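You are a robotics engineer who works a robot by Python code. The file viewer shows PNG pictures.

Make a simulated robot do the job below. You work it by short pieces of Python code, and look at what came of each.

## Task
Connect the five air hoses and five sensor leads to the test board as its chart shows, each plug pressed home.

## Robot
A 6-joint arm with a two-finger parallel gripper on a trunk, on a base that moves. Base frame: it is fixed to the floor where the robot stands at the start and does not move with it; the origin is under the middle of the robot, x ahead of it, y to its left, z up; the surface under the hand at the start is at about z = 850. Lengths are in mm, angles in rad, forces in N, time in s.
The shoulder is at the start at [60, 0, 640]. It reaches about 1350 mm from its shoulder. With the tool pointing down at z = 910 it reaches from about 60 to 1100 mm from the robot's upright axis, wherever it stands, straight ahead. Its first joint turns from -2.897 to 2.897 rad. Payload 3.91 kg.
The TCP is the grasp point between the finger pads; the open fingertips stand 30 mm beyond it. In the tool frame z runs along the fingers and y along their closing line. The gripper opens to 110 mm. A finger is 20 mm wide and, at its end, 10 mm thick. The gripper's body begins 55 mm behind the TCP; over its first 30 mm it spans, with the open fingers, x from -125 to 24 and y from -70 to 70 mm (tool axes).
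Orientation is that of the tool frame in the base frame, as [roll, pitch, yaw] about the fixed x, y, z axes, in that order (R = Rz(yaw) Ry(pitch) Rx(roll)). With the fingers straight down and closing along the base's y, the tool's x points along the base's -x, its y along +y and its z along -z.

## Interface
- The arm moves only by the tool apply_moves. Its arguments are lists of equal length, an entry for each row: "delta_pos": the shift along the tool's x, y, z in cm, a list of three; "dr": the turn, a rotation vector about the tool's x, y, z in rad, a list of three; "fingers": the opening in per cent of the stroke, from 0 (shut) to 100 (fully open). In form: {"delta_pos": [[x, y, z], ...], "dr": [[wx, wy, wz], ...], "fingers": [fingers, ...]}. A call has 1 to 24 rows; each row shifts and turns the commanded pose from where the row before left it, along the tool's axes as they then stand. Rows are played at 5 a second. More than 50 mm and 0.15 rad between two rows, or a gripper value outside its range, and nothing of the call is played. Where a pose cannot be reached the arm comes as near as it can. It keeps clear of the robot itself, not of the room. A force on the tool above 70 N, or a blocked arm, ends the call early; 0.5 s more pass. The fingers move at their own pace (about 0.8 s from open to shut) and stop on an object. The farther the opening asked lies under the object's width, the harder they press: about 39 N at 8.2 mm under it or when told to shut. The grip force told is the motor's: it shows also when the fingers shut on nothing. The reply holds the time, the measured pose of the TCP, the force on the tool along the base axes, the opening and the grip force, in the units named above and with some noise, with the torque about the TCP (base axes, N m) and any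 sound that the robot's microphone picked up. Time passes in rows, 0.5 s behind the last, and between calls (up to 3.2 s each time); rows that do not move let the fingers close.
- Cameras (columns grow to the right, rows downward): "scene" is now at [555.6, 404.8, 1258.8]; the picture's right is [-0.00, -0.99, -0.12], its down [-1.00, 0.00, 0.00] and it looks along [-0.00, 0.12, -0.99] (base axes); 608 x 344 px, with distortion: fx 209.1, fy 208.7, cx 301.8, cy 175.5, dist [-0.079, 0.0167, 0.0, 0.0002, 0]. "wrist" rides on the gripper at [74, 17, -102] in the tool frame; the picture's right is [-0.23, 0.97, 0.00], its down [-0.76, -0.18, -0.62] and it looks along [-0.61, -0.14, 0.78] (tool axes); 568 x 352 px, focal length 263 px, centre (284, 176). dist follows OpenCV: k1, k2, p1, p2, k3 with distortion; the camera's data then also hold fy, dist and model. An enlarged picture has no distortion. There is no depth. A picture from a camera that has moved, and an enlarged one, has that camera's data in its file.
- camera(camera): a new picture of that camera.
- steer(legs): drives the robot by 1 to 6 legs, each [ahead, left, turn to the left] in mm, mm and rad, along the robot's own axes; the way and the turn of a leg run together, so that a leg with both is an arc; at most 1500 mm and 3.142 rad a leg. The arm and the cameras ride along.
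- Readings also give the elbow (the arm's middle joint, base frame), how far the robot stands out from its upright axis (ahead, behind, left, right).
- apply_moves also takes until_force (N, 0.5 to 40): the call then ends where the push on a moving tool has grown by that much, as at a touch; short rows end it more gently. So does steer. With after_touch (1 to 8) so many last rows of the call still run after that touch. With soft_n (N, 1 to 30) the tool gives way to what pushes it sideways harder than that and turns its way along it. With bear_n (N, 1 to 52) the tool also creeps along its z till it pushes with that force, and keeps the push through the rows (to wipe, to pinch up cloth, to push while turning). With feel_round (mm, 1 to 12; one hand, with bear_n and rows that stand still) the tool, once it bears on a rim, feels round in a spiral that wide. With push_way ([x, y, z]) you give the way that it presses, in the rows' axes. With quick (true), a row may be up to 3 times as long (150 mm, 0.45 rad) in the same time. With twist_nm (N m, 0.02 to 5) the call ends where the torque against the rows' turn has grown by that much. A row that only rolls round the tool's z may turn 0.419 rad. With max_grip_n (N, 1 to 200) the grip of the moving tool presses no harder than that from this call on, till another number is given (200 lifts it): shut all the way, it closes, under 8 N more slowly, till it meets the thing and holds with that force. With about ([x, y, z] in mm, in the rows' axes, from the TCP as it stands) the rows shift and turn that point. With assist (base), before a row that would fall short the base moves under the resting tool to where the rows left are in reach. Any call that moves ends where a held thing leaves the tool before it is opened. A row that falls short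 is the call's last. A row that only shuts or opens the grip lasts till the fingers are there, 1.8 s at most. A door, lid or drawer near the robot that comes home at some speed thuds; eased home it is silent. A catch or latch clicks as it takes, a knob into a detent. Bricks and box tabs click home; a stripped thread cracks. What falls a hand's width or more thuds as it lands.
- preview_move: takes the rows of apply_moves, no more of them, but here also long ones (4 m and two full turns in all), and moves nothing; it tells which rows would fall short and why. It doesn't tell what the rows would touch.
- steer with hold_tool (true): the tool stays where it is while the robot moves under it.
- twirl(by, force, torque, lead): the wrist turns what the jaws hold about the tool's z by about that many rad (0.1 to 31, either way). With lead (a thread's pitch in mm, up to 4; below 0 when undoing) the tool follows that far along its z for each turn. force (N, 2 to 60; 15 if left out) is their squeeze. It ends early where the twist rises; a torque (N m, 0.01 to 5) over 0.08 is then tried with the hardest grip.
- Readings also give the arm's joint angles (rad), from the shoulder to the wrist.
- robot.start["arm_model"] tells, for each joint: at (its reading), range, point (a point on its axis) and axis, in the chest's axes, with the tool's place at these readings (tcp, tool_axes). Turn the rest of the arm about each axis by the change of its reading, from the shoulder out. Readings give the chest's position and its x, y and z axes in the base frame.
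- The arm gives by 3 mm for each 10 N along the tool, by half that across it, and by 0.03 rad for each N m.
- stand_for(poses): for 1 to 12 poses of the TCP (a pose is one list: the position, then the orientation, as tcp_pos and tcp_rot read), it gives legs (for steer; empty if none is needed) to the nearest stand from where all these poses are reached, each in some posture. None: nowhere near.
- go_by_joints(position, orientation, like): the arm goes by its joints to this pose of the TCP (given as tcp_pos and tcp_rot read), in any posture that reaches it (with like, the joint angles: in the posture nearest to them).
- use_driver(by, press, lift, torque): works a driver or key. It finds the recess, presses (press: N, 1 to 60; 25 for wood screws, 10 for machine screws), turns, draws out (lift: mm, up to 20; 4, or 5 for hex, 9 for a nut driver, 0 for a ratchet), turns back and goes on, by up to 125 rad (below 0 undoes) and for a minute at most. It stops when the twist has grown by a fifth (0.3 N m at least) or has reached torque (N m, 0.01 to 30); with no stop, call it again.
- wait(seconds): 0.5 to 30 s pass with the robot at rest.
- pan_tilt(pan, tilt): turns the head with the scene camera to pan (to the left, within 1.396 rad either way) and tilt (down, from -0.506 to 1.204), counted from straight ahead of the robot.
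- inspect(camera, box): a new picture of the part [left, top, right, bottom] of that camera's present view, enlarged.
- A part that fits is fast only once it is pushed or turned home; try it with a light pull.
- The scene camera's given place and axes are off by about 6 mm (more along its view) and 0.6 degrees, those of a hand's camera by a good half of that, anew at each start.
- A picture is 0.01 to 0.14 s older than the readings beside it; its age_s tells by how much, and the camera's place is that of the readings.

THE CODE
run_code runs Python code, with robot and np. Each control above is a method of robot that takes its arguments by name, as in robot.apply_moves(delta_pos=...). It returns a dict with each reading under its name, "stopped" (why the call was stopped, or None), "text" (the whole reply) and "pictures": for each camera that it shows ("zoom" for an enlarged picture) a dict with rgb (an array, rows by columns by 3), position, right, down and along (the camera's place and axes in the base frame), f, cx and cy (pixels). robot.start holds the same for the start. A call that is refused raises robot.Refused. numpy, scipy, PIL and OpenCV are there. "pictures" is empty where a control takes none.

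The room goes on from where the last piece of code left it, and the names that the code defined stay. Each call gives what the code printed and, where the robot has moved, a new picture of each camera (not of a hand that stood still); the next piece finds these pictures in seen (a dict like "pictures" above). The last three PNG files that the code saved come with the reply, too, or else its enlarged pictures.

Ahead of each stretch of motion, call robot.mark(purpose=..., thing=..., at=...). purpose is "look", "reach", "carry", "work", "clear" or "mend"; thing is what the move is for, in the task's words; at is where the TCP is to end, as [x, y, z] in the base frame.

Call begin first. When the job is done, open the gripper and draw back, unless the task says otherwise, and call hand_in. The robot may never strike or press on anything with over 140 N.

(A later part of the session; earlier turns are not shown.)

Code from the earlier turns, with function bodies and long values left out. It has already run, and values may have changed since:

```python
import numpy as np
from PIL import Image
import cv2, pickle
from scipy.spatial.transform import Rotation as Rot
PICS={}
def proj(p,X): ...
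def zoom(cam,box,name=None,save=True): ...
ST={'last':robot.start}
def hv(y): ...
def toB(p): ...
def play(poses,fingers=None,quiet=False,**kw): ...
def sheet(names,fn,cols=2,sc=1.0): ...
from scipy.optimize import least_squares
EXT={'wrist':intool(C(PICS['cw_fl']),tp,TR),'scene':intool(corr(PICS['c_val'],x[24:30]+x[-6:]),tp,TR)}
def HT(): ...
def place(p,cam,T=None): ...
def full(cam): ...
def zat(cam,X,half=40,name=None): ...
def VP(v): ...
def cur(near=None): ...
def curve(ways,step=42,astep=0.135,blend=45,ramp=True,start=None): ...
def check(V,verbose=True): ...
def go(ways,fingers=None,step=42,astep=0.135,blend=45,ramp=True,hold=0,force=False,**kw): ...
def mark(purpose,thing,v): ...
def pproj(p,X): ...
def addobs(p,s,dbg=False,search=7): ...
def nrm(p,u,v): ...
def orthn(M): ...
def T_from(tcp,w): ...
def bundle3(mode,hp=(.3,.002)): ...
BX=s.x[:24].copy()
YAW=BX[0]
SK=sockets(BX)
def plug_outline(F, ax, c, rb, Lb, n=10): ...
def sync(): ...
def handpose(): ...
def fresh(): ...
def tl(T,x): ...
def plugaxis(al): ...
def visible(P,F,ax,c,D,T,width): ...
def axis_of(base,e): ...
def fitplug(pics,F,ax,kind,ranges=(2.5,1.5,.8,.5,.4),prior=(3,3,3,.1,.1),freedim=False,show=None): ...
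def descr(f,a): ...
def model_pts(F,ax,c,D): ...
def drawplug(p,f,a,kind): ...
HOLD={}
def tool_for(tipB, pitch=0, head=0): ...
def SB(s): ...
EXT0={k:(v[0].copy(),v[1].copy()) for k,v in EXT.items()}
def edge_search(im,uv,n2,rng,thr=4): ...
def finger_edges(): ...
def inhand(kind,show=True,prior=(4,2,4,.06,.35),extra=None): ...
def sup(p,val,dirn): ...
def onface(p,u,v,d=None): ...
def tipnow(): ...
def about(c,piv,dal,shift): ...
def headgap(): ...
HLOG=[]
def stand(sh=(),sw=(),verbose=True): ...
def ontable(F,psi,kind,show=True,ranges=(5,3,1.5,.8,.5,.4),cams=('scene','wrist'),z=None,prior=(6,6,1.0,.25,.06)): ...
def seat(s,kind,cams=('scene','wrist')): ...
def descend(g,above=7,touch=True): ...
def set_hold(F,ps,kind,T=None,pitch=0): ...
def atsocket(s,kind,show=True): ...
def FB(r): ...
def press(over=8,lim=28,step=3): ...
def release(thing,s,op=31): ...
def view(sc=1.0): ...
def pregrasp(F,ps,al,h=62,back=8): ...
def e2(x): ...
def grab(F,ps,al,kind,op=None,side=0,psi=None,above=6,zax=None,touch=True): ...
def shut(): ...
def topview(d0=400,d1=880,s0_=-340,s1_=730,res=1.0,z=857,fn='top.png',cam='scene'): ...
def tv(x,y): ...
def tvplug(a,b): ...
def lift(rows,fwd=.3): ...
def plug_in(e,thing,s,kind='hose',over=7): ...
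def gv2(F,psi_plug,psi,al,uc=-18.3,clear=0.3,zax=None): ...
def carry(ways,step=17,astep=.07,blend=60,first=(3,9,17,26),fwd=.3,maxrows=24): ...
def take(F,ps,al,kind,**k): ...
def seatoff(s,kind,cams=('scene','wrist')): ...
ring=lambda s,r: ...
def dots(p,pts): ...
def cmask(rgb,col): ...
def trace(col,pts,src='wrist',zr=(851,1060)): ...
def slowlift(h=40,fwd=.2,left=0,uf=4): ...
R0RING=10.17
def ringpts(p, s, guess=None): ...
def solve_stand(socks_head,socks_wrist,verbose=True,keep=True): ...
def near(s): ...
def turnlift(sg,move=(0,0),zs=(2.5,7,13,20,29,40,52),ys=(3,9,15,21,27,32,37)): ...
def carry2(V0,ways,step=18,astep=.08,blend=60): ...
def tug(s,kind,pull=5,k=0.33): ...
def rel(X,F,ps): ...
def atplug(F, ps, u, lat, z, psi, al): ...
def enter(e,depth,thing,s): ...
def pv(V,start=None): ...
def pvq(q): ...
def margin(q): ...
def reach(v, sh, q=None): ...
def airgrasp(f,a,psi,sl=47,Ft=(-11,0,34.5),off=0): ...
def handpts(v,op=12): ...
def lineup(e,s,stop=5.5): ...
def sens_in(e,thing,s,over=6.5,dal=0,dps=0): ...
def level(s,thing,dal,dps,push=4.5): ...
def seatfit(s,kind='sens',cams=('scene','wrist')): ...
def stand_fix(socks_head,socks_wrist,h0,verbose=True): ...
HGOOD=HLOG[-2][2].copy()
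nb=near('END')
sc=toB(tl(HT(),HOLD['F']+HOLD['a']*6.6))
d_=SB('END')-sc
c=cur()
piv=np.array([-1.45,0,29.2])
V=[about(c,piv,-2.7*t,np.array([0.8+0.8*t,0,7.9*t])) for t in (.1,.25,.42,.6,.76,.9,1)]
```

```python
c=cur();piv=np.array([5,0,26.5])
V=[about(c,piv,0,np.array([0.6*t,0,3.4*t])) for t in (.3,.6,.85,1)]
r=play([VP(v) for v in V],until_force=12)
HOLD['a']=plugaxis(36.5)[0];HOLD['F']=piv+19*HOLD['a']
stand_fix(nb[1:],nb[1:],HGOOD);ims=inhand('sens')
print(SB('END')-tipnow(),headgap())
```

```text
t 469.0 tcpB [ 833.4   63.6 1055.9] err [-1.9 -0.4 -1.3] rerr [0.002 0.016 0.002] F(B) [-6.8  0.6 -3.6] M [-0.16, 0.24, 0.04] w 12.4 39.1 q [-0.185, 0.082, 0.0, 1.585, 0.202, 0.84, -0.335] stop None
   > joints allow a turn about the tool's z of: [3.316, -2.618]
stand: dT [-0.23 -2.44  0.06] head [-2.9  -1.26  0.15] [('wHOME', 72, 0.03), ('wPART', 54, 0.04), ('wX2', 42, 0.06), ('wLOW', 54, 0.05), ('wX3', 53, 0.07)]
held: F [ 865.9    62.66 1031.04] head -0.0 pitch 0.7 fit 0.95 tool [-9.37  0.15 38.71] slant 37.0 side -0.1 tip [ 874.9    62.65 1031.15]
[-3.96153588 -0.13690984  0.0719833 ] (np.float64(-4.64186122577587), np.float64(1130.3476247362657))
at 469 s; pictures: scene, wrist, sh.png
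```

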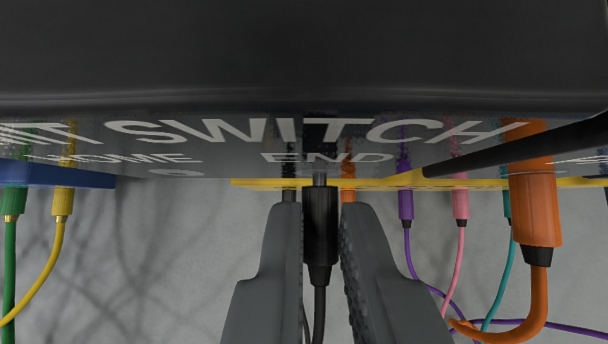

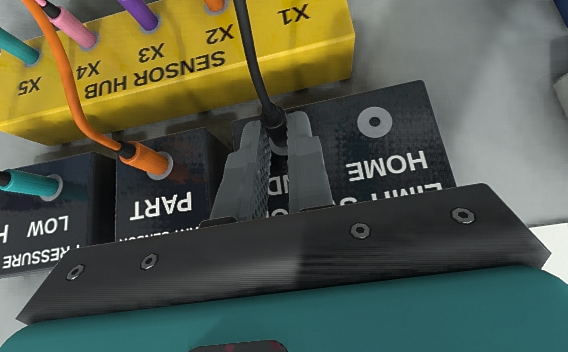

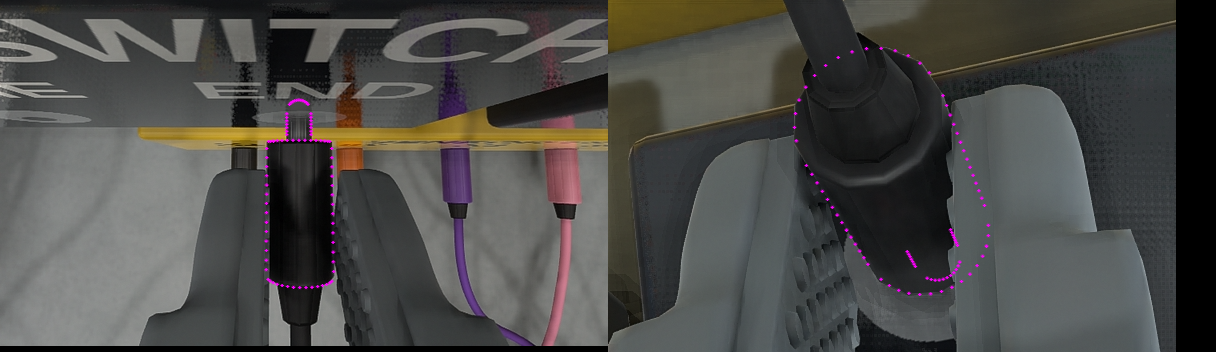

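```python
c=cur();mark('work','black plug into END',c+[5,0,0,0,0,0])
r=play([VP(c+[k,0,-0.04*k,0,0,0]) for k in (1.8,3.6,5.4,7.2,8.6,9.6)],until_force=20)
stand_fix(nb[1:],nb[1:],HGOOD);ims=inhand('sens',show=False)
print('gap',BX[1]-toB(tl(HT(),HOLD['F']))[0],headgap())
sheet(ims+[zat('scene',SK['END']-hv(YAW)*6,16)['rgb']],'sh.png',2)
```

```text
t 470.5 tcpB [ 838.5   64.4 1057.6] err [-6.4  0.3  0.7] rerr [-0.004  0.022 -0.001] F(B) [-21.7   4.   -1. ] M [-0.15, 0.59, 0.12] w 12.4 38.9 q [-0.183, 0.096, 0.0, 1.566, 0.206, 0.853, -0.337] stop None
   > joints allow a turn about the tool's z of: [3.316, -2.618]
   > heard: snap
stand: dT [ 1.14 -1.11  1.12] head [-2.9  -1.26  0.15] [('wHOME', 72, 0.03), ('wPART', 54, 0.04), ('wLOW', 55, 0.05), ('wX3', 54, 0.07)]
held: F [ 870.78   62.54 1031.49] head 0.6 pitch -3.2 fit 0.97 tool [-8.27  0.28 39.75] slant 40.6 side 0.3 tip [ 879.77   62.63 1030.98]
gap 0.1598921160973532 (np.float64(-10.200542655012782), np.float64(1132.2435931974328))
at 471 s; pictures: scene, wrist, sh.png
```

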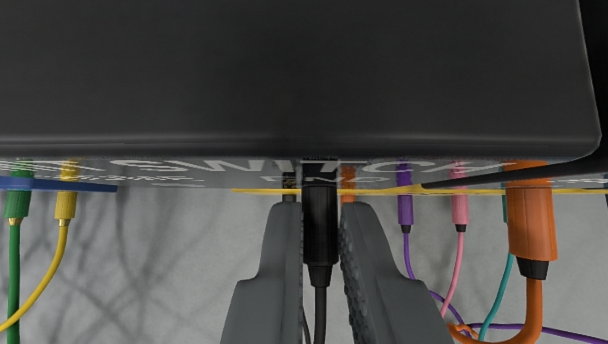

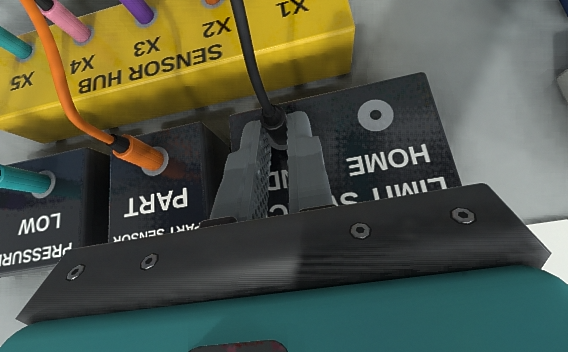

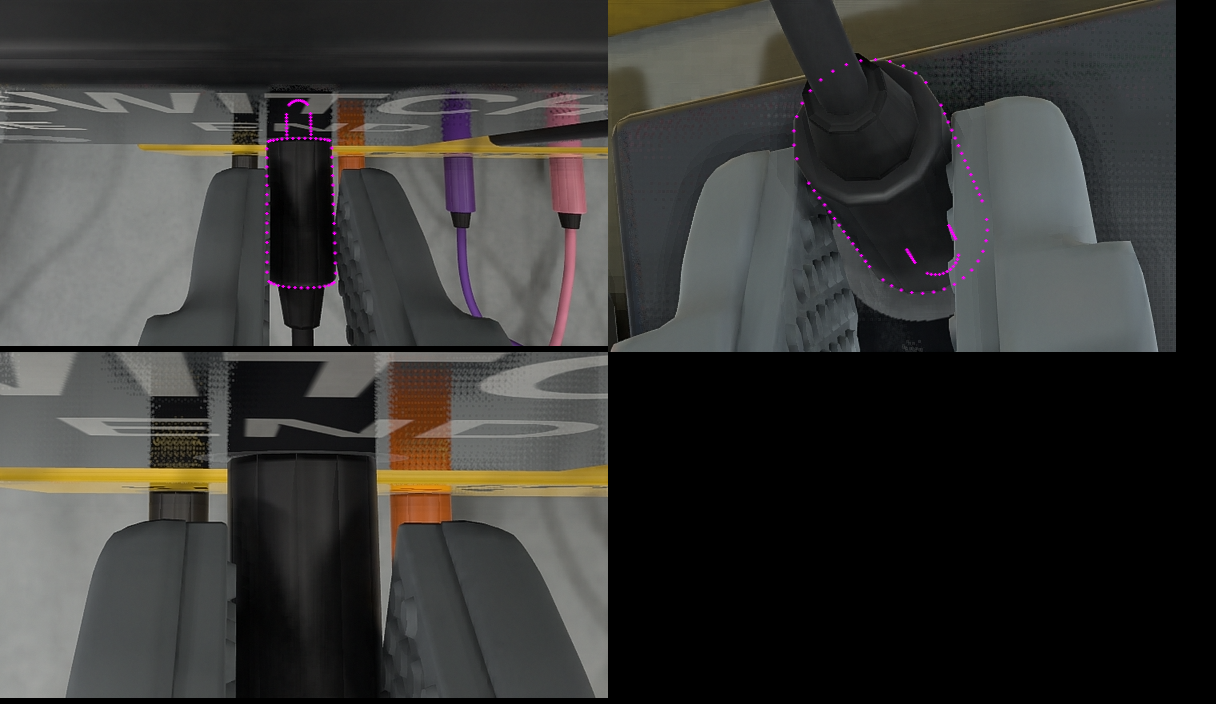

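```python
c=cur()
r=play([VP(c+np.r_[x,0.3,z,0,0,0]) for x,z in [(-1,-0.8),(-4.5,-0.8),(-7.6,-0.6),(-7.6,-0.6),(-7.6,-0.6)]])
f=toB(r['ft_force'])
if f[0]<2: r=play([VP(cur()+[-(4-f[0])*.16,0,0,0,0,0])]*2)
stand_fix(nb[1:],nb[1:],HGOOD);ims=inhand('sens',show=False)
print('gap',BX[1]-toB(tl(HT(),HOLD['F']))[0],toB(r['ft_force']))
sheet(ims+[zat('scene',SK['END']-hv(YAW)*6,16)['rgb']],'sh.png',2)
```

```text
t 471.6 tcpB [ 838.8   62.6 1057.1] err [ 1.5 -1.7  0.8] rerr [0.003 0.003 0.002] F(B) [ 2.7 -0.1  1.5] M [0.05, -0.13, 0.0] w 12.4 38.7 q [-0.185, 0.086, 0.0, 1.583, 0.209, 0.824, -0.339] stop None
   > mean force: [0.24, 0.14, 1.3]
   > joints allow a turn about the tool's z of: [3.316, -2.618]
stand: dT [ 1.2  -1.36  2.  ] head [-2.9  -1.26  0.15] [('wHOME', 72, 0.04), ('wPART', 54, 0.04), ('wLOW', 54, 0.04), ('wX3', 55, 0.07)]
held: F [ 870.89   62.55 1031.31] head 0.3 pitch -1.3 fit 0.97 tool [-8.38  0.25 39.55] slant 39.8 side 0.3 tip [ 879.89   62.6  1031.11]
gap 0.045814357434778685 [ 2.68898085 -0.13921918  1.5       ]
at 472 s; pictures: scene, wrist, sh.png
```

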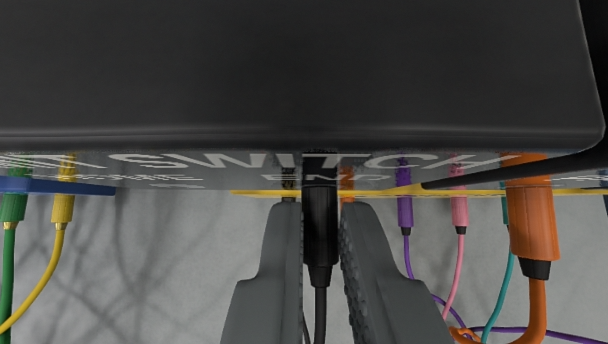

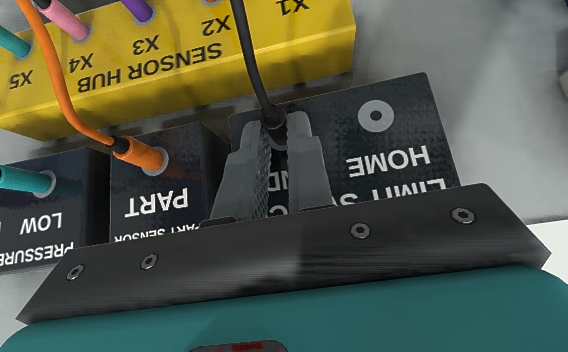

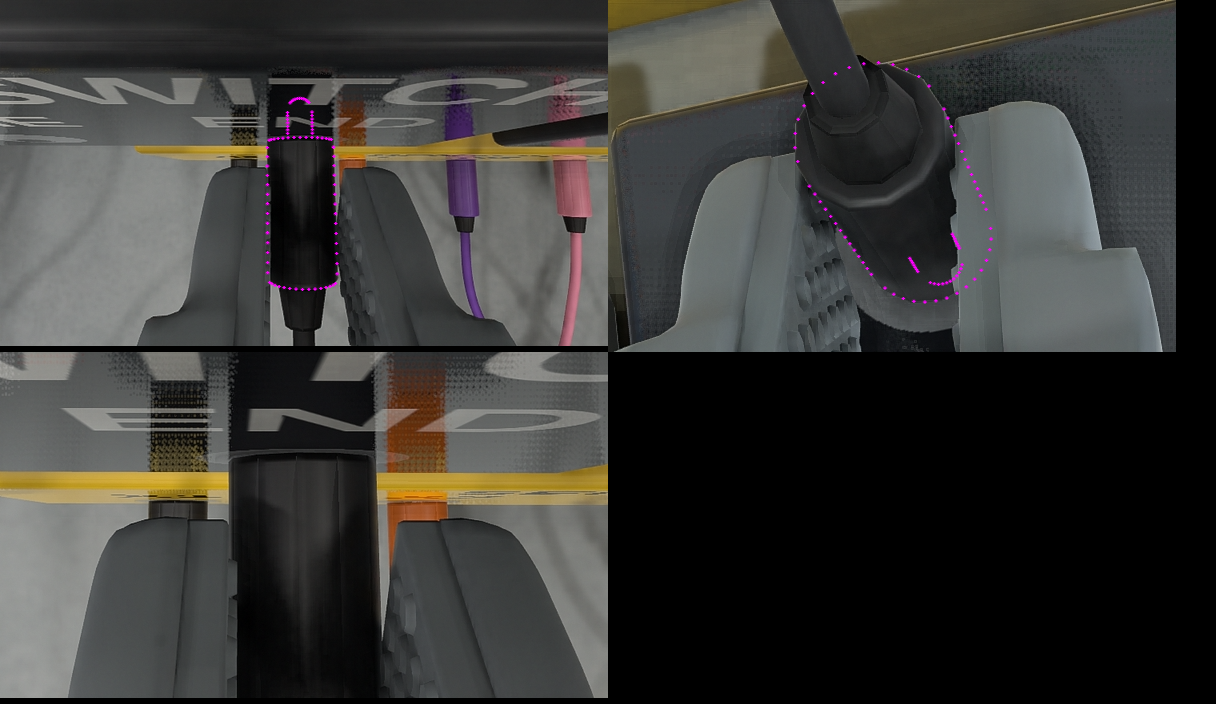

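```python
c=release('black plug in END','END')
mark('reach','pink sensor lead, second plug',np.array([650,190,880,93,48,0.]))
r=go([c+[-36,0,40,0,0,0],[715,95,1085,25,43,0],[645,135,1030,72,45,0]],fingers=28,step=40)
stand(verbose=False)
im=topview(450,880,-150,400,res=0.6)
```

```text
rows 12 margin 0.5 jump 0.2 err 0.0001 q [-0.02 -0.04  1.81  0.78  1.5  -1.77]
t 475.2 tcpB [ 643.6  134.2 1032. ] err [-1.4 -0.8  2. ] rerr [ 0.004 -0.001  0.004] F(B) [ 0.3 -0.5 -0.3] M [0.01, 0.01, 0.01] w 30.3 0.1 q [-0.019, -0.052, 0.0, 1.806, 0.784, 1.503, -1.768] stop None
   > joints allow a turn about the tool's z of: [4.712, -1.222]
at 475 s; pictures: scene, wrist, top.png
```

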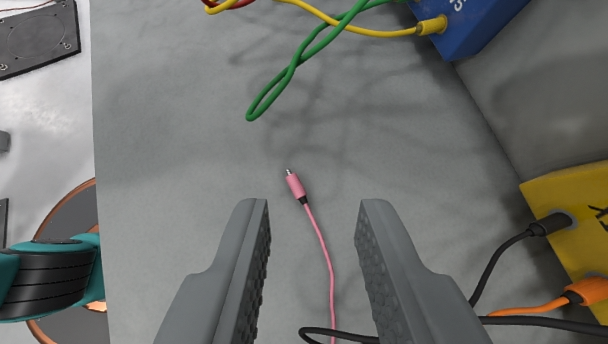

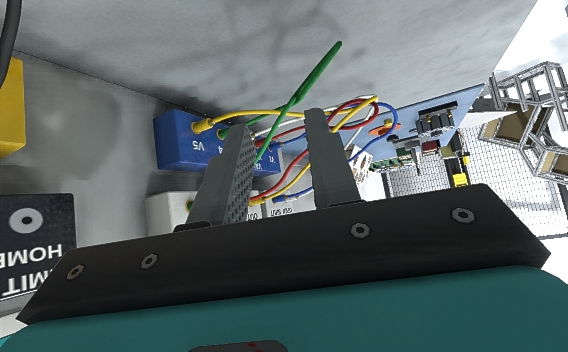

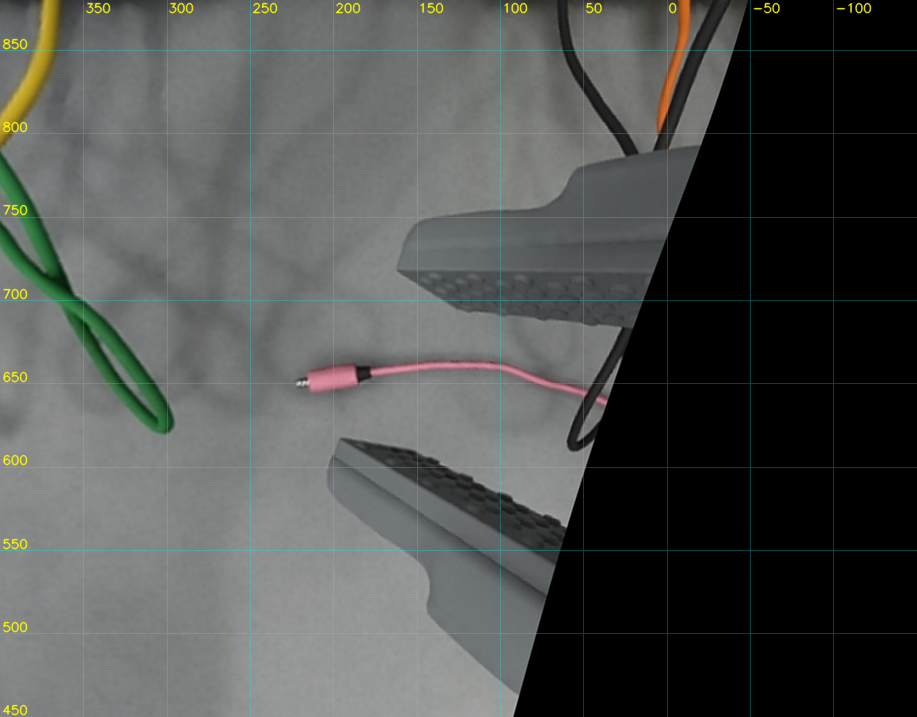

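```python
F,ps,gd=ontable(np.array([651,216]),97,'sens',show=False,cams=('scene',))
z=place(zoom('scene',[280,287,382,344]),'scene');print(z['f'],toB(z['position']))
sheet([z['rgb']],'sh.png',1,2)
```

```text
on table: F [651.87 214.7  851.98] head 98.1 pitch 1.9 fit 0.87 views 1
1115.0 [ 647.21697443  152.44633911 1089.5242012 ]
at 475 s; pictures: sh.png
```

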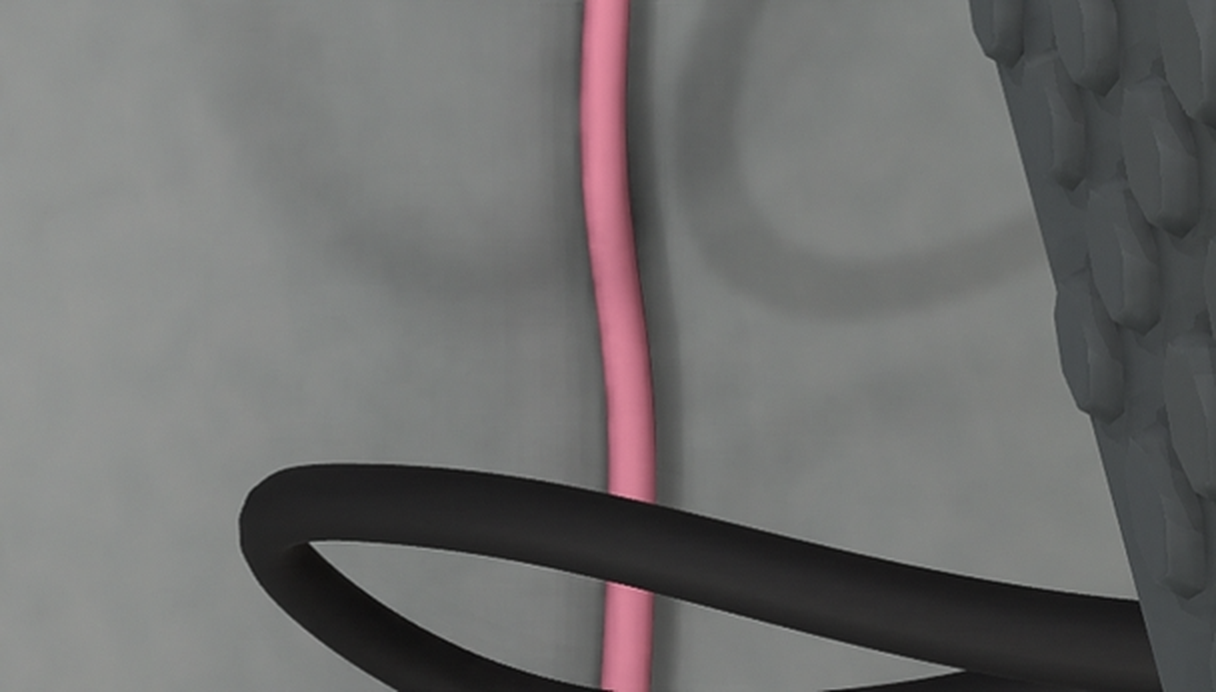

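```python
F=np.array([651.3,215,857.7]);ps=98;al=47;psi=76
g=gv2(F,ps,psi,al);pre=g+np.r_[-6*e2(psi),52,0,0,0];sync()
V=curve([pre,g,g+[0,0,-3,0,0,0]],36,.135,45,True);t=pv(V);print(t[:150]);assert check(V) and 'every' in t
mark('reach','pink sensor lead, second plug',g)
r=go([pre+[0,0,45,0,0,0],pre],fingers=32,step=32,blend=25)
stand(verbose=False)
F,ps,gd=ontable(F[:2],ps,'sens',show=True)
```

```text
every row is in reach
rows 7 margin 0.53 jump 0.05 err 0.0 q [-0.1   0.02  2.04  0.86  1.3  -1.99]
rows 6 margin 0.52 jump 0.04 err 0.0 q [-0.09 -0.01  1.97  0.83  1.38 -1.92]
t 476.9 tcpB [649.4 177.7 928.9] err [ 0.3 -0.1 -0.5] rerr [-0.003 -0.002  0.001] F(B) [ 0.8  0.2 -0.1] M [0.02, -0.01, 0.03] w 35.5 0.1 q [-0.087, -0.014, 0.0, 1.97, 0.833, 1.384, -1.925] stop None
   > joints allow a turn about the tool's z of: [4.887, -1.047]
on table: F [649.97 213.57 858.47] head 98.7 pitch 0.2 fit 0.92 views 2
at 477 s; pictures: scene, wrist, sh.png
```

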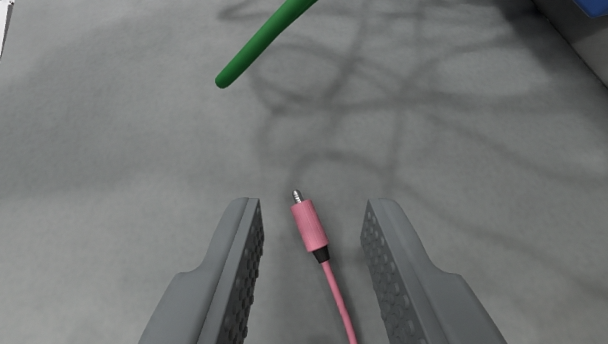

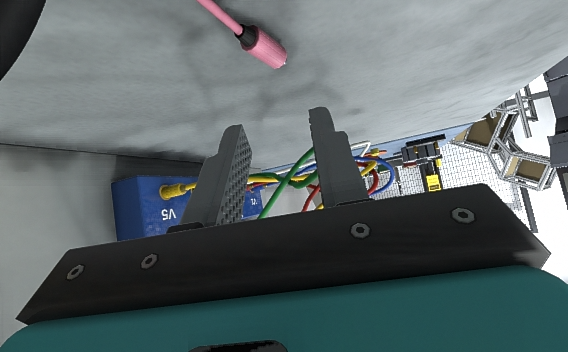

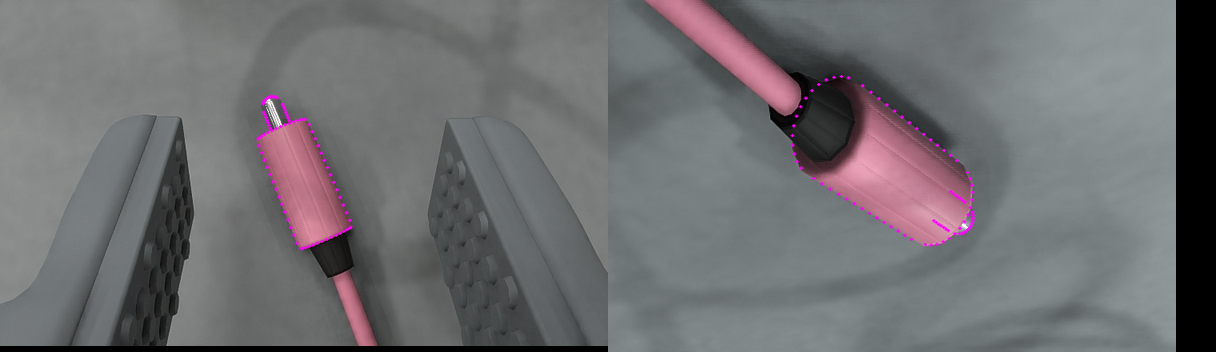

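```python
take(F,ps,47,'sens',op=31,psi=76)
```

```text
rows 4 margin 0.54 jump 0.02 err 0.0001 q [-0.1   0.02  2.03  0.85  1.32 -1.98]
t 479.6 tcpB [651.3 181.8 877.9] err [ 1.9 -0.5  4. ] rerr [-0.003 -0.002  0.001] F(B) [0.2 0.1 1.5] M [0.04, -0.03, 0.03] w 34.6 0.1 q [-0.094, 0.017, 0.0, 2.033, 0.852, 1.316, -1.991] stop stopped in row 5: the force on the tool changed by as much as was asked; the commanded pose now lies on the row's line, as far along as the tool got
   > joints allow a turn about the tool's z of: [4.887, -0.873]
   > stopped in row 5: the force on the tool changed by as much as was asked; the commanded pose now lies on the row's line, as far along as the tool got
down at [649.6 182.6 877.5  76.2  47.    0.3] aim [649.4 182.2 877.4  76.   47.    0. ]
t 480.1 tcpB [650.5 180.  877. ] err [-0.8 -1.7 -0.9] rerr [-0.001 -0.     0.001] F(B) [ 0.6 -0.1  1.9] M [0.03, -0.02, 0.01] w 11.9 38.9 q [-0.093, 0.017, 0.0, 2.033, 0.852, 1.318, -1.993] stop None
   > mean force: [0.18, 0.06, 1.01]
   > joints allow a turn about the tool's z of: [4.887, -0.873]
held: F [657.08 210.38 858.11] head 75.7 pitch -2.3 fit 0.54 tool [-6.8   0.62 35.12] slant 49.4 side -0.4 tip [659.3  219.1  857.74]
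Traceback (most recent call last):
  File "code169", line 1, in <module>
    take(F,ps,47,'sens',op=31,psi=76)
    ~~~~^^^^^^^^^^^^^^^^^^^^^^^^^^^^^
  File "code63", line 13, in take
    _=shut();assert HOLD['fit']>.6,'poor fit';sync()
                    ^^^^^^^^^^^^^^
AssertionError: poor fit
at 480 s; pictures: scene, wrist, sh.png
```

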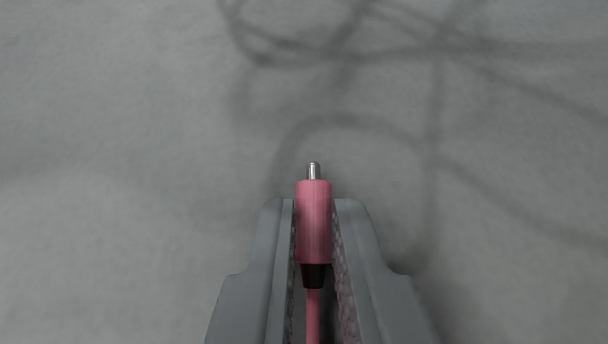

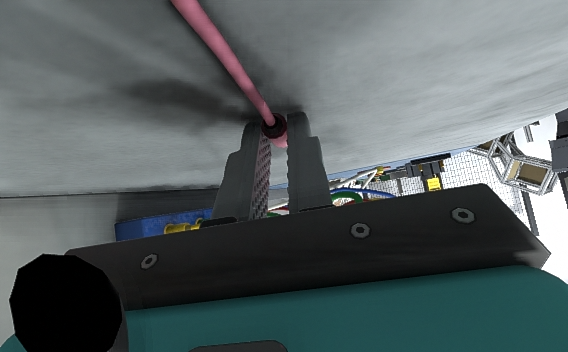

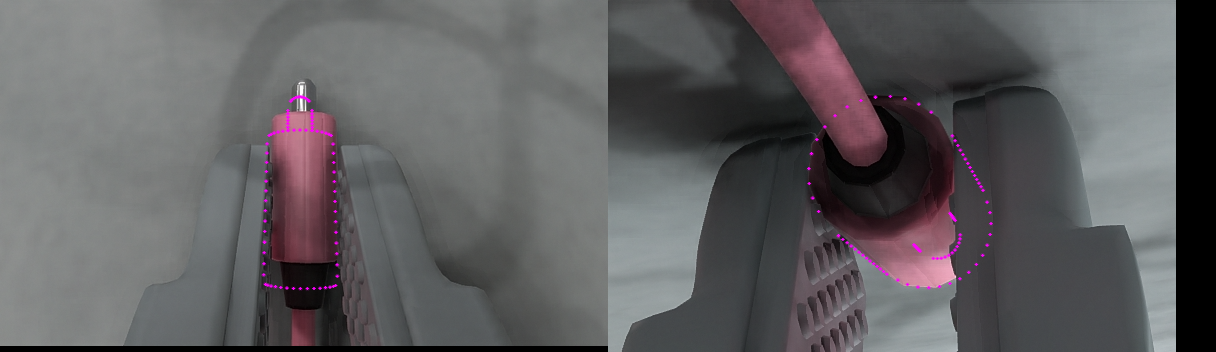

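```python
HOLD['a']=plugaxis(46.5)[0];HOLD['F']=np.array([-9.6,0.2,38.3]);ims=inhand('sens',show=False);sync()
assert HOLD['fit']>.7
v=tool_for(SB('HOME')+[-13,0,0],pitch=-0.5);print(v.round(1))
mark('carry','pink sensor lead, second plug, to HOME',v)
V0=turnlift(-1,move=(-6,-4))
r=carry2(V0,[[660,165,985,18,46,0]],step=18,astep=.08)
stand(verbose=False);ims=inhand('sens')
```

```text
held: F [658.84 214.13 857.32] head 75.5 pitch -0.9 fit 0.95 tool [-8.98 -0.2  38.63] slant 48.0 side -0.6 tip [661.1  222.84 857.17]
[ 814.4  118.5 1050.8    0.6   47.5    0. ]
rows 14 margin 0.44 jump 0.11 err 0.0 q [-0.2  -0.23  2.07  0.63  0.68 -0.92]
t 483.3 tcpB [660.6 164.9 986.3] err [ 0.6 -0.1  1.3] rerr [ 0.004 -0.004 -0.006] F(B) [-0.7 -0.6 -0.1] M [-0.01, 0.0, -0.01] w 11.9 38.5 q [-0.201, -0.234, 0.0, 2.066, 0.63, 0.681, -0.92] stop None
   > joints allow a turn about the tool's z of: [3.84, -2.094]
held: F [692.61 175.64 966.49] head 18.1 pitch -1.5 fit 0.95 tool [-8.94 -0.05 38.66] slant 47.6 side -0.0 tip [701.16 178.43 966.25]
at 483 s; pictures: scene, wrist, sh.png
```

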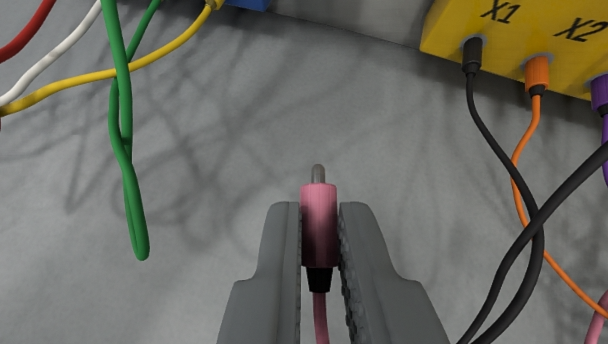

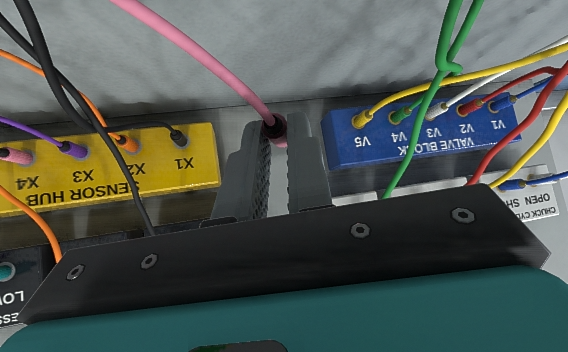

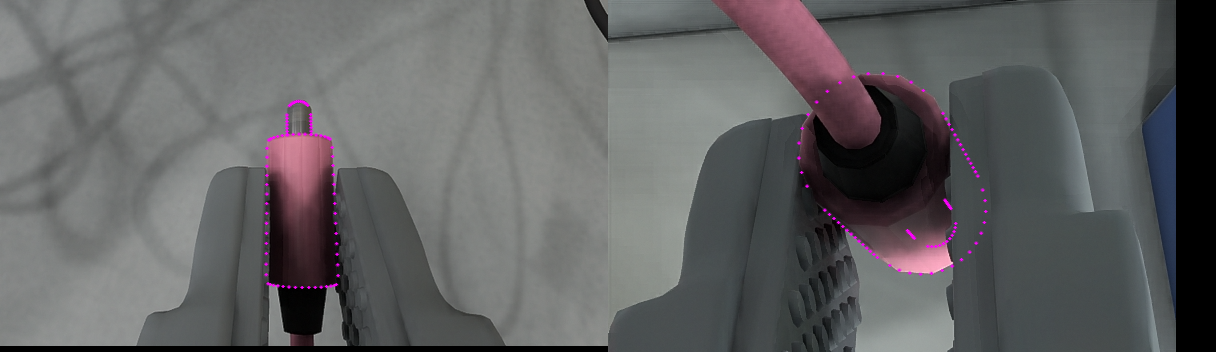

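```python
sync();v=tool_for(SB('HOME')+[-12,0,0],pitch=-0.3);print(v.round(1))
mark('carry','pink sensor lead, second plug, to HOME',v)
r=go([[750,125,1045,3,47,0],v],step=19,astep=.08,blend=45)
e=atsocket('HOME','sens')
```

```text
[ 815.5  118.7 1050.9    0.    47.3    0. ]
rows 11 margin 0.52 jump 0.08 err 0.0001 q [-0.26 -0.    1.73  0.23  0.6  -0.31]
t 486.1 tcpB [ 816.1  120.  1049.8] err [ 0.6  1.3 -1.1] rerr [-0.002  0.     0.003] F(B) [-0.9 -0.3 -0.3] M [0.03, 0.01, -0.01] w 11.9 39.3 q [-0.257, -0.007, 0.0, 1.74, 0.234, 0.602, -0.312] stop None
   > joints allow a turn about the tool's z of: [3.316, -2.618]
stand: dT [ 0.49 -1.52  0.93] sd [0.11 0.09 0.12] head [-2.86 -1.16  0.42] edges 32 [('sHOME', 72, 0.04), ('sEND', 49, 0.04), ('wEND', 53, 0.05), ('wPART', 53, 0.04), ('wX2', 53, 0.07), ('wLOW', 55, 0.06)]
held: F [ 850.83  119.04 1029.74] head 0.2 pitch -0.3 fit 1.0 tool [-8.95  0.03 38.53] slant 47.5 side 0.1 tip [ 859.83  119.07 1029.69]
to go [11.11 -0.4   1.53] head gap [  26.6 1129.5]
at 486 s; pictures: scene, wrist, sh.png
```

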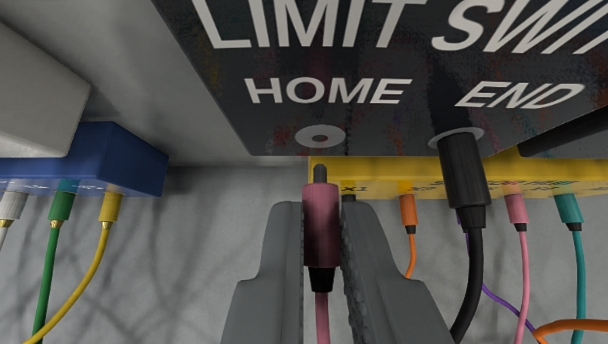

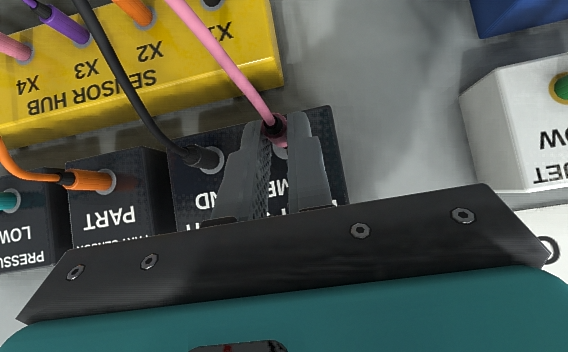

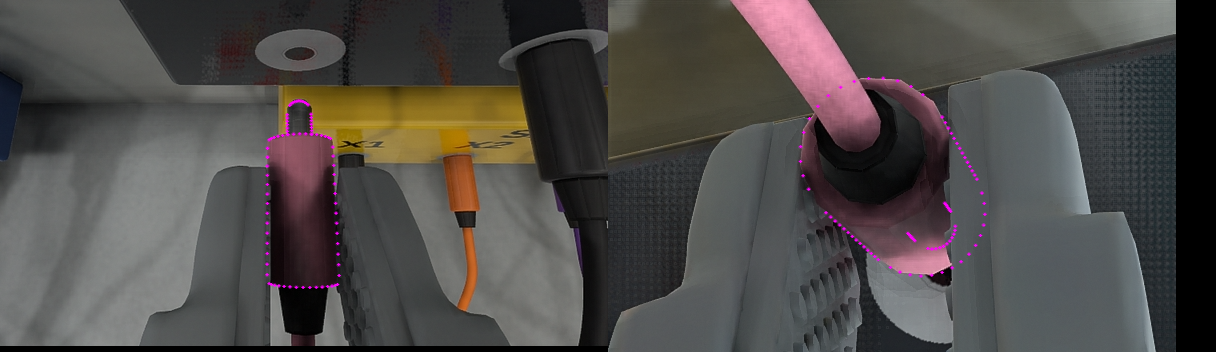

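```python
out=sens_in(e,'pink plug','HOME')
```

```text
t 488.9 tcpB [ 835.5  119.4 1052.1] err [-7.6  0.9  1.2] rerr [-0.002  0.016 -0.001] F(B) [-20.4   4.   -2.8] M [-0.12, 0.5, 0.14] w 11.9 39.4 q [-0.262, 0.033, 0.0, 1.688, 0.22, 0.63, -0.298] stop None
   > joints allow a turn about the tool's z of: [3.316, -2.618]
   > heard: snap
t 489.7 tcpB [ 835.3  118.7 1050.7] err [ 0.7 -0.4  0.3] rerr [ 0.001 -0.004 -0.   ] F(B) [ 4.3 -0.1  0.4] M [0.03, -0.1, -0.08] w 11.9 39.6 q [-0.264, 0.023, 0.0, 1.703, 0.222, 0.602, -0.298] stop None
   > mean force: [2.3, -0.37, 0.35]
   > joints allow a turn about the tool's z of: [3.316, -2.618]
held: F [ 871.13  118.78 1031.45] head 1.3 pitch 0.5 fit 0.85 tool [-8.8   0.36 38.64] slant 46.9 side 1.3 tip [ 880.13  118.99 1031.53]
pull [ 4.3 -0.1  0.4] gap to face -0.19 refs 2
at 490 s; pictures: scene, wrist, sh.png
```

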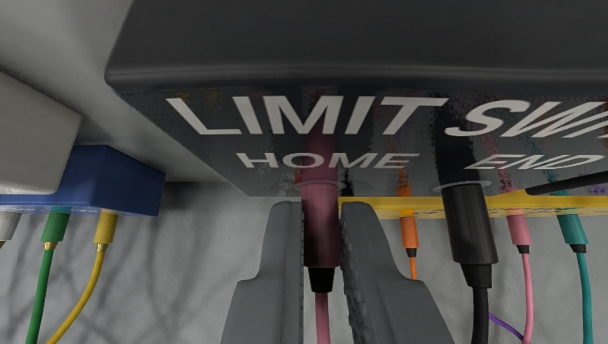

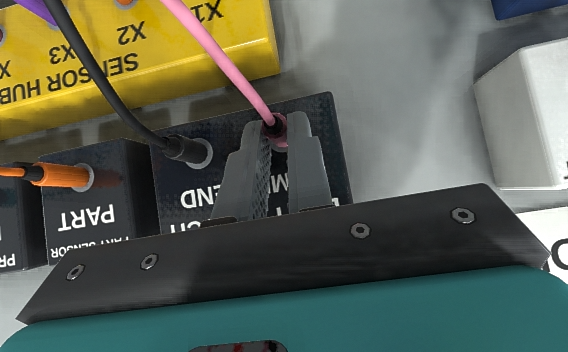

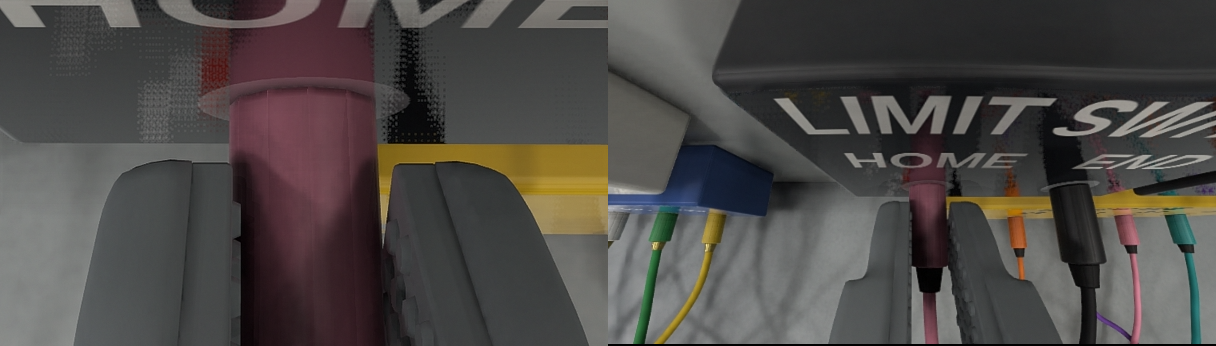

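```python
c=release('pink plug in HOME','HOME')
stand(['HOME','END'],['END','PART','X2','X3'],verbose=True)
ims=[]
for s in ('HOME','END','PART','X4','X5'): ims+=seatfit(s)
sheet(ims[:6],'sh0.png',2)
v=np.array([735,200,1185,0,48,0.])
mark('clear','test board',v)
r=go([c+[-36,0,42,0,0,0],v],fingers=lambda t: 31+69*min(1,max(0,(t-.3)/.6)),step=38)
view(2)
```

```text
stand: dT [-0.22 -1.19 -0.38] sd [0.14 0.12 0.14] head [-2.81 -1.08  0.67] edges 36 [('sHOME', 18, 0.1), ('wEND', 40, 0.06), ('wPART', 55, 0.05), ('wX3', 29, 0.11)]
HOME offset [-0.19  0.1   0.11] yaw 0.1 pitch -0.9 fit 0.9 views 2
END offset [-0.14  0.8   0.35] yaw 0.7 pitch 0.2 fit 0.88 views 2
PART offset [-0.47  0.29  0.03] yaw -1.6 pitch 1.2 fit 0.96 views 1
X4 offset [-0.03  2.67  1.04] yaw 0.6 pitch 1.1 fit 1.0 views 1
X5 offset [-0.13  2.45  0.2 ] yaw 0.5 pitch 1.3 fit 0.74 views 1
rows 7 margin 0.87 jump 0.06 err 0.0 q [-0.39 -0.15  1.64  0.05  0.81 -0.06]
t 492.5 tcpB [ 735.1  202.  1187. ] err [0.1 2.  2. ] rerr [ 0.003 -0.001  0.001] F(B) [-0.6 -0.5 -0.4] M [-0.01, 0.0, -0.02] w 109.9 0.1 q [-0.391, -0.15, 0.0, 1.637, 0.038, 0.815, -0.054] stop None
   > joints allow a turn about the tool's z of: [2.967, -2.967]
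at 493 s; pictures: scene, wrist, sh0.png, sh.png
```

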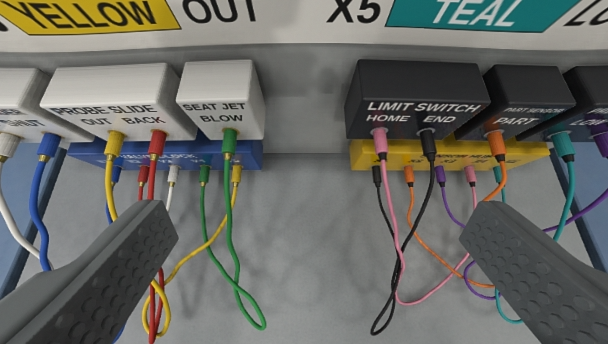

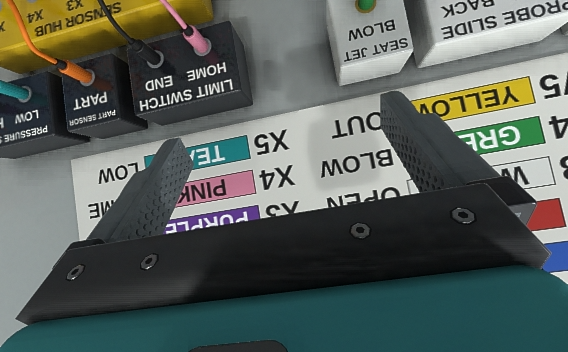

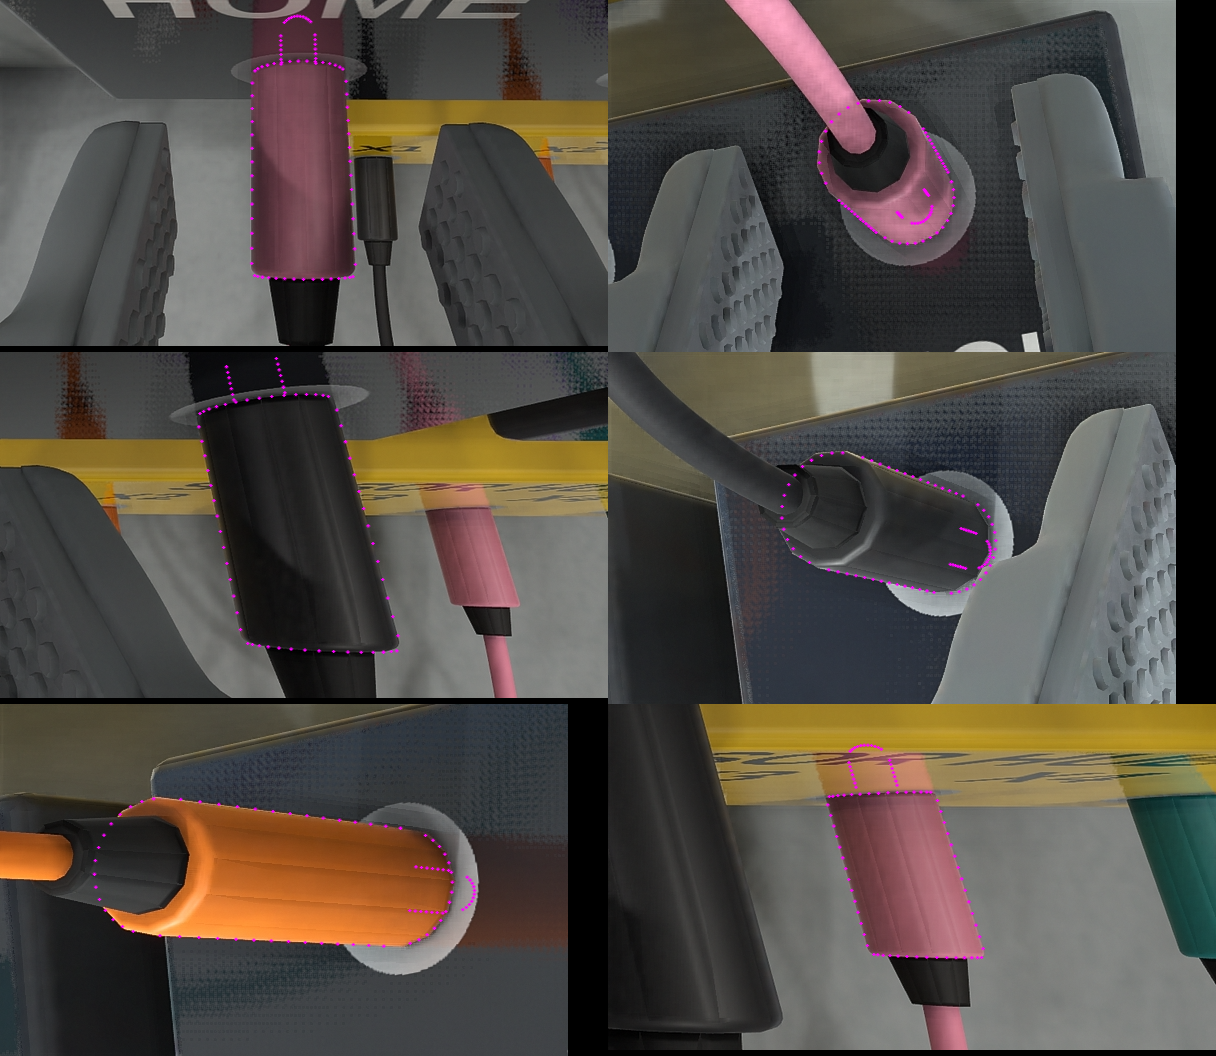

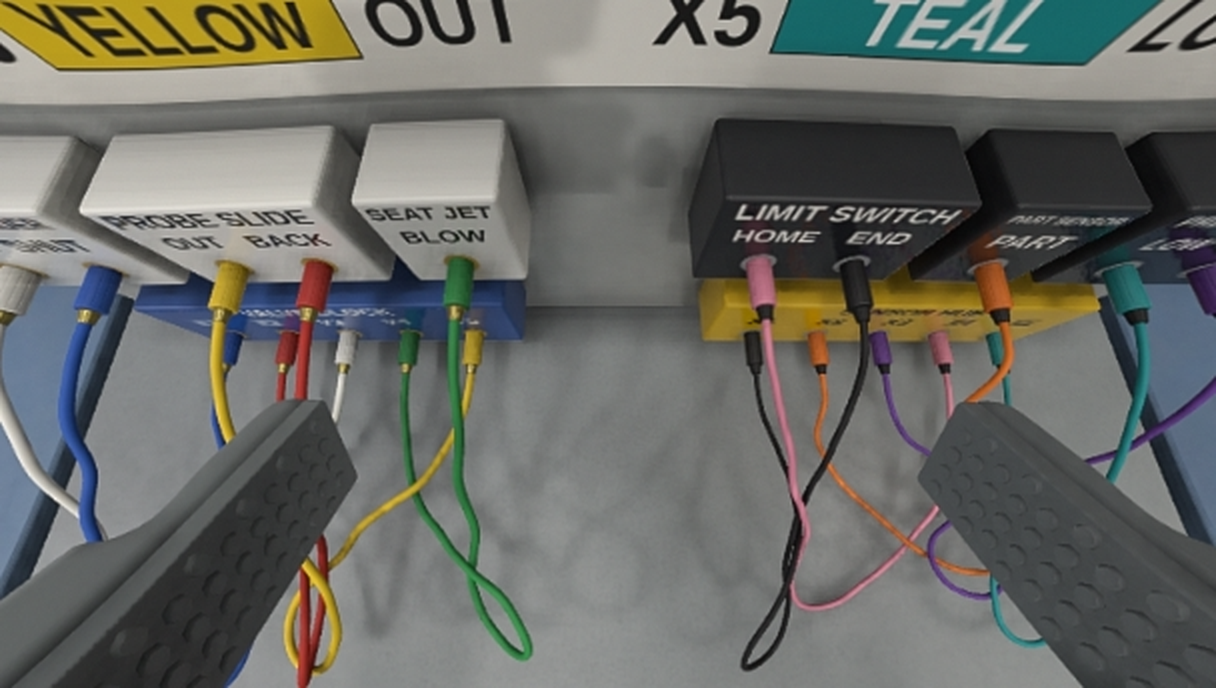

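```python
fresh()
stand_fix(['HOME','END','PART','X1','X2'],['HOME','END','PART'],HGOOD)
def tile(s):
    f=full('scene');uv=proj(f,SK[s]-hv(YAW)*12)[0];hh=344/12;hw=hh*608/344
    cx=np.clip(uv[0],hw,608-hw);cy=np.clip(uv[1],hh,344-hh)
    p=place(zoom('scene',[cx-hw,cy-hh,cx+hw,cy+hh]),'scene');u=pproj(p,(SK[s]-hv(YAW)*10)[None])[0]
    L=np.linalg.norm(SK[s]-p['position']);h=30*p['f']/L
    M=np.array([[120/h,0,120-u[0]*120/h],[0,120/h,120-u[1]*120/h]]);im=cv2.warpAffine(p['rgb'],M,(240,240),flags=cv2.INTER_CUBIC)
    im=np.clip(255*(im/255.)**.75,0,255).astype(np.uint8);cv2.putText(im,s,(4,232),0,.7,(255,255,0),2);return im,p
order=['OPEN','SHUT','OUT','BACK','BLOW','V1','V2','V3','V4','V5','HOME','END','PART','LOW','HIGH','X1','X2','X3','X4','X5']
TL=[tile(s) for s in order]
Image.fromarray(np.vstack([np.hstack([t[0] for t in TL[i:i+5]]) for i in range(0,20,5)])).save('seats.png')
for s,(im,p) in zip(order,TL):
    kind='hose' if s in order[:10] else 'sens'
    f,a,d,gd=fitplug([p],SK[s],hv(YAW),kind,ranges=(2.5,1.5,.8,.5),prior=(3,2,.3,.05,.02));print(s,(toB(f)-SB(s)).round(1),round(gd,2),end=' | ')
Image.fromarray(PICS['b_chart']['rgb']).save('chart.png')
```

```text
stand: dT [ 0.87 -0.54 -0.35] head [-2.92 -1.32  0.17] [('sHOME', 54, 0.06), ('sEND', 53, 0.07), ('sPART', 55, 0.08), ('sX1', 41, 0.22), ('sX2', 41, 0.13), ('wHOME', 54, 0.06), ('wEND', 54, 0.04), ('wPART', 54, 0.04)]
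OPEN [ 1.4 -1.5 -0. ] 0.97 | SHUT [ 0.1 -0.4 -0.3] 0.94 | OUT [ 1.9 -0.9  0. ] 0.86 | BACK [ 1.4 -0.7  0.2] 0.73 | BLOW [ 0.2  0.  -0.6] 0.98 | V1 [-0.1 -0.5 -0. ] 0.67 | V2 [ 1.1  2.1 -3.3] 0.9 | V3 [-0.4 -0.5  0.2] 0.82 | V4 [ 0.1  0.  -0.2] 0.94 | V5 [ 0.7  0.1 -0.1] 0.91 | HOME [1.9 0.1 0.2] 0.78 | END [-0.  -0.1 -0.1] 0.86 | PART [2.  0.2 0.2] 0.84 | LOW [ 2.3 -0.1  0. ] 0.9 | HIGH [ 0.  -0.  -0.1] 0.93 | X1 [ 1.2 -1.3 -3.2] 1.0 | X2 [-0.1 -0.2 -0. ] 1.0 | X3 [ 0.2 -0.  -0.1] 0.92 | X4 [0.  0.  0.1] 0.86 | X5 [-0.1 -0.   0. ] 0.71 |
at 493 s; pictures: seats.png, chart.png
```

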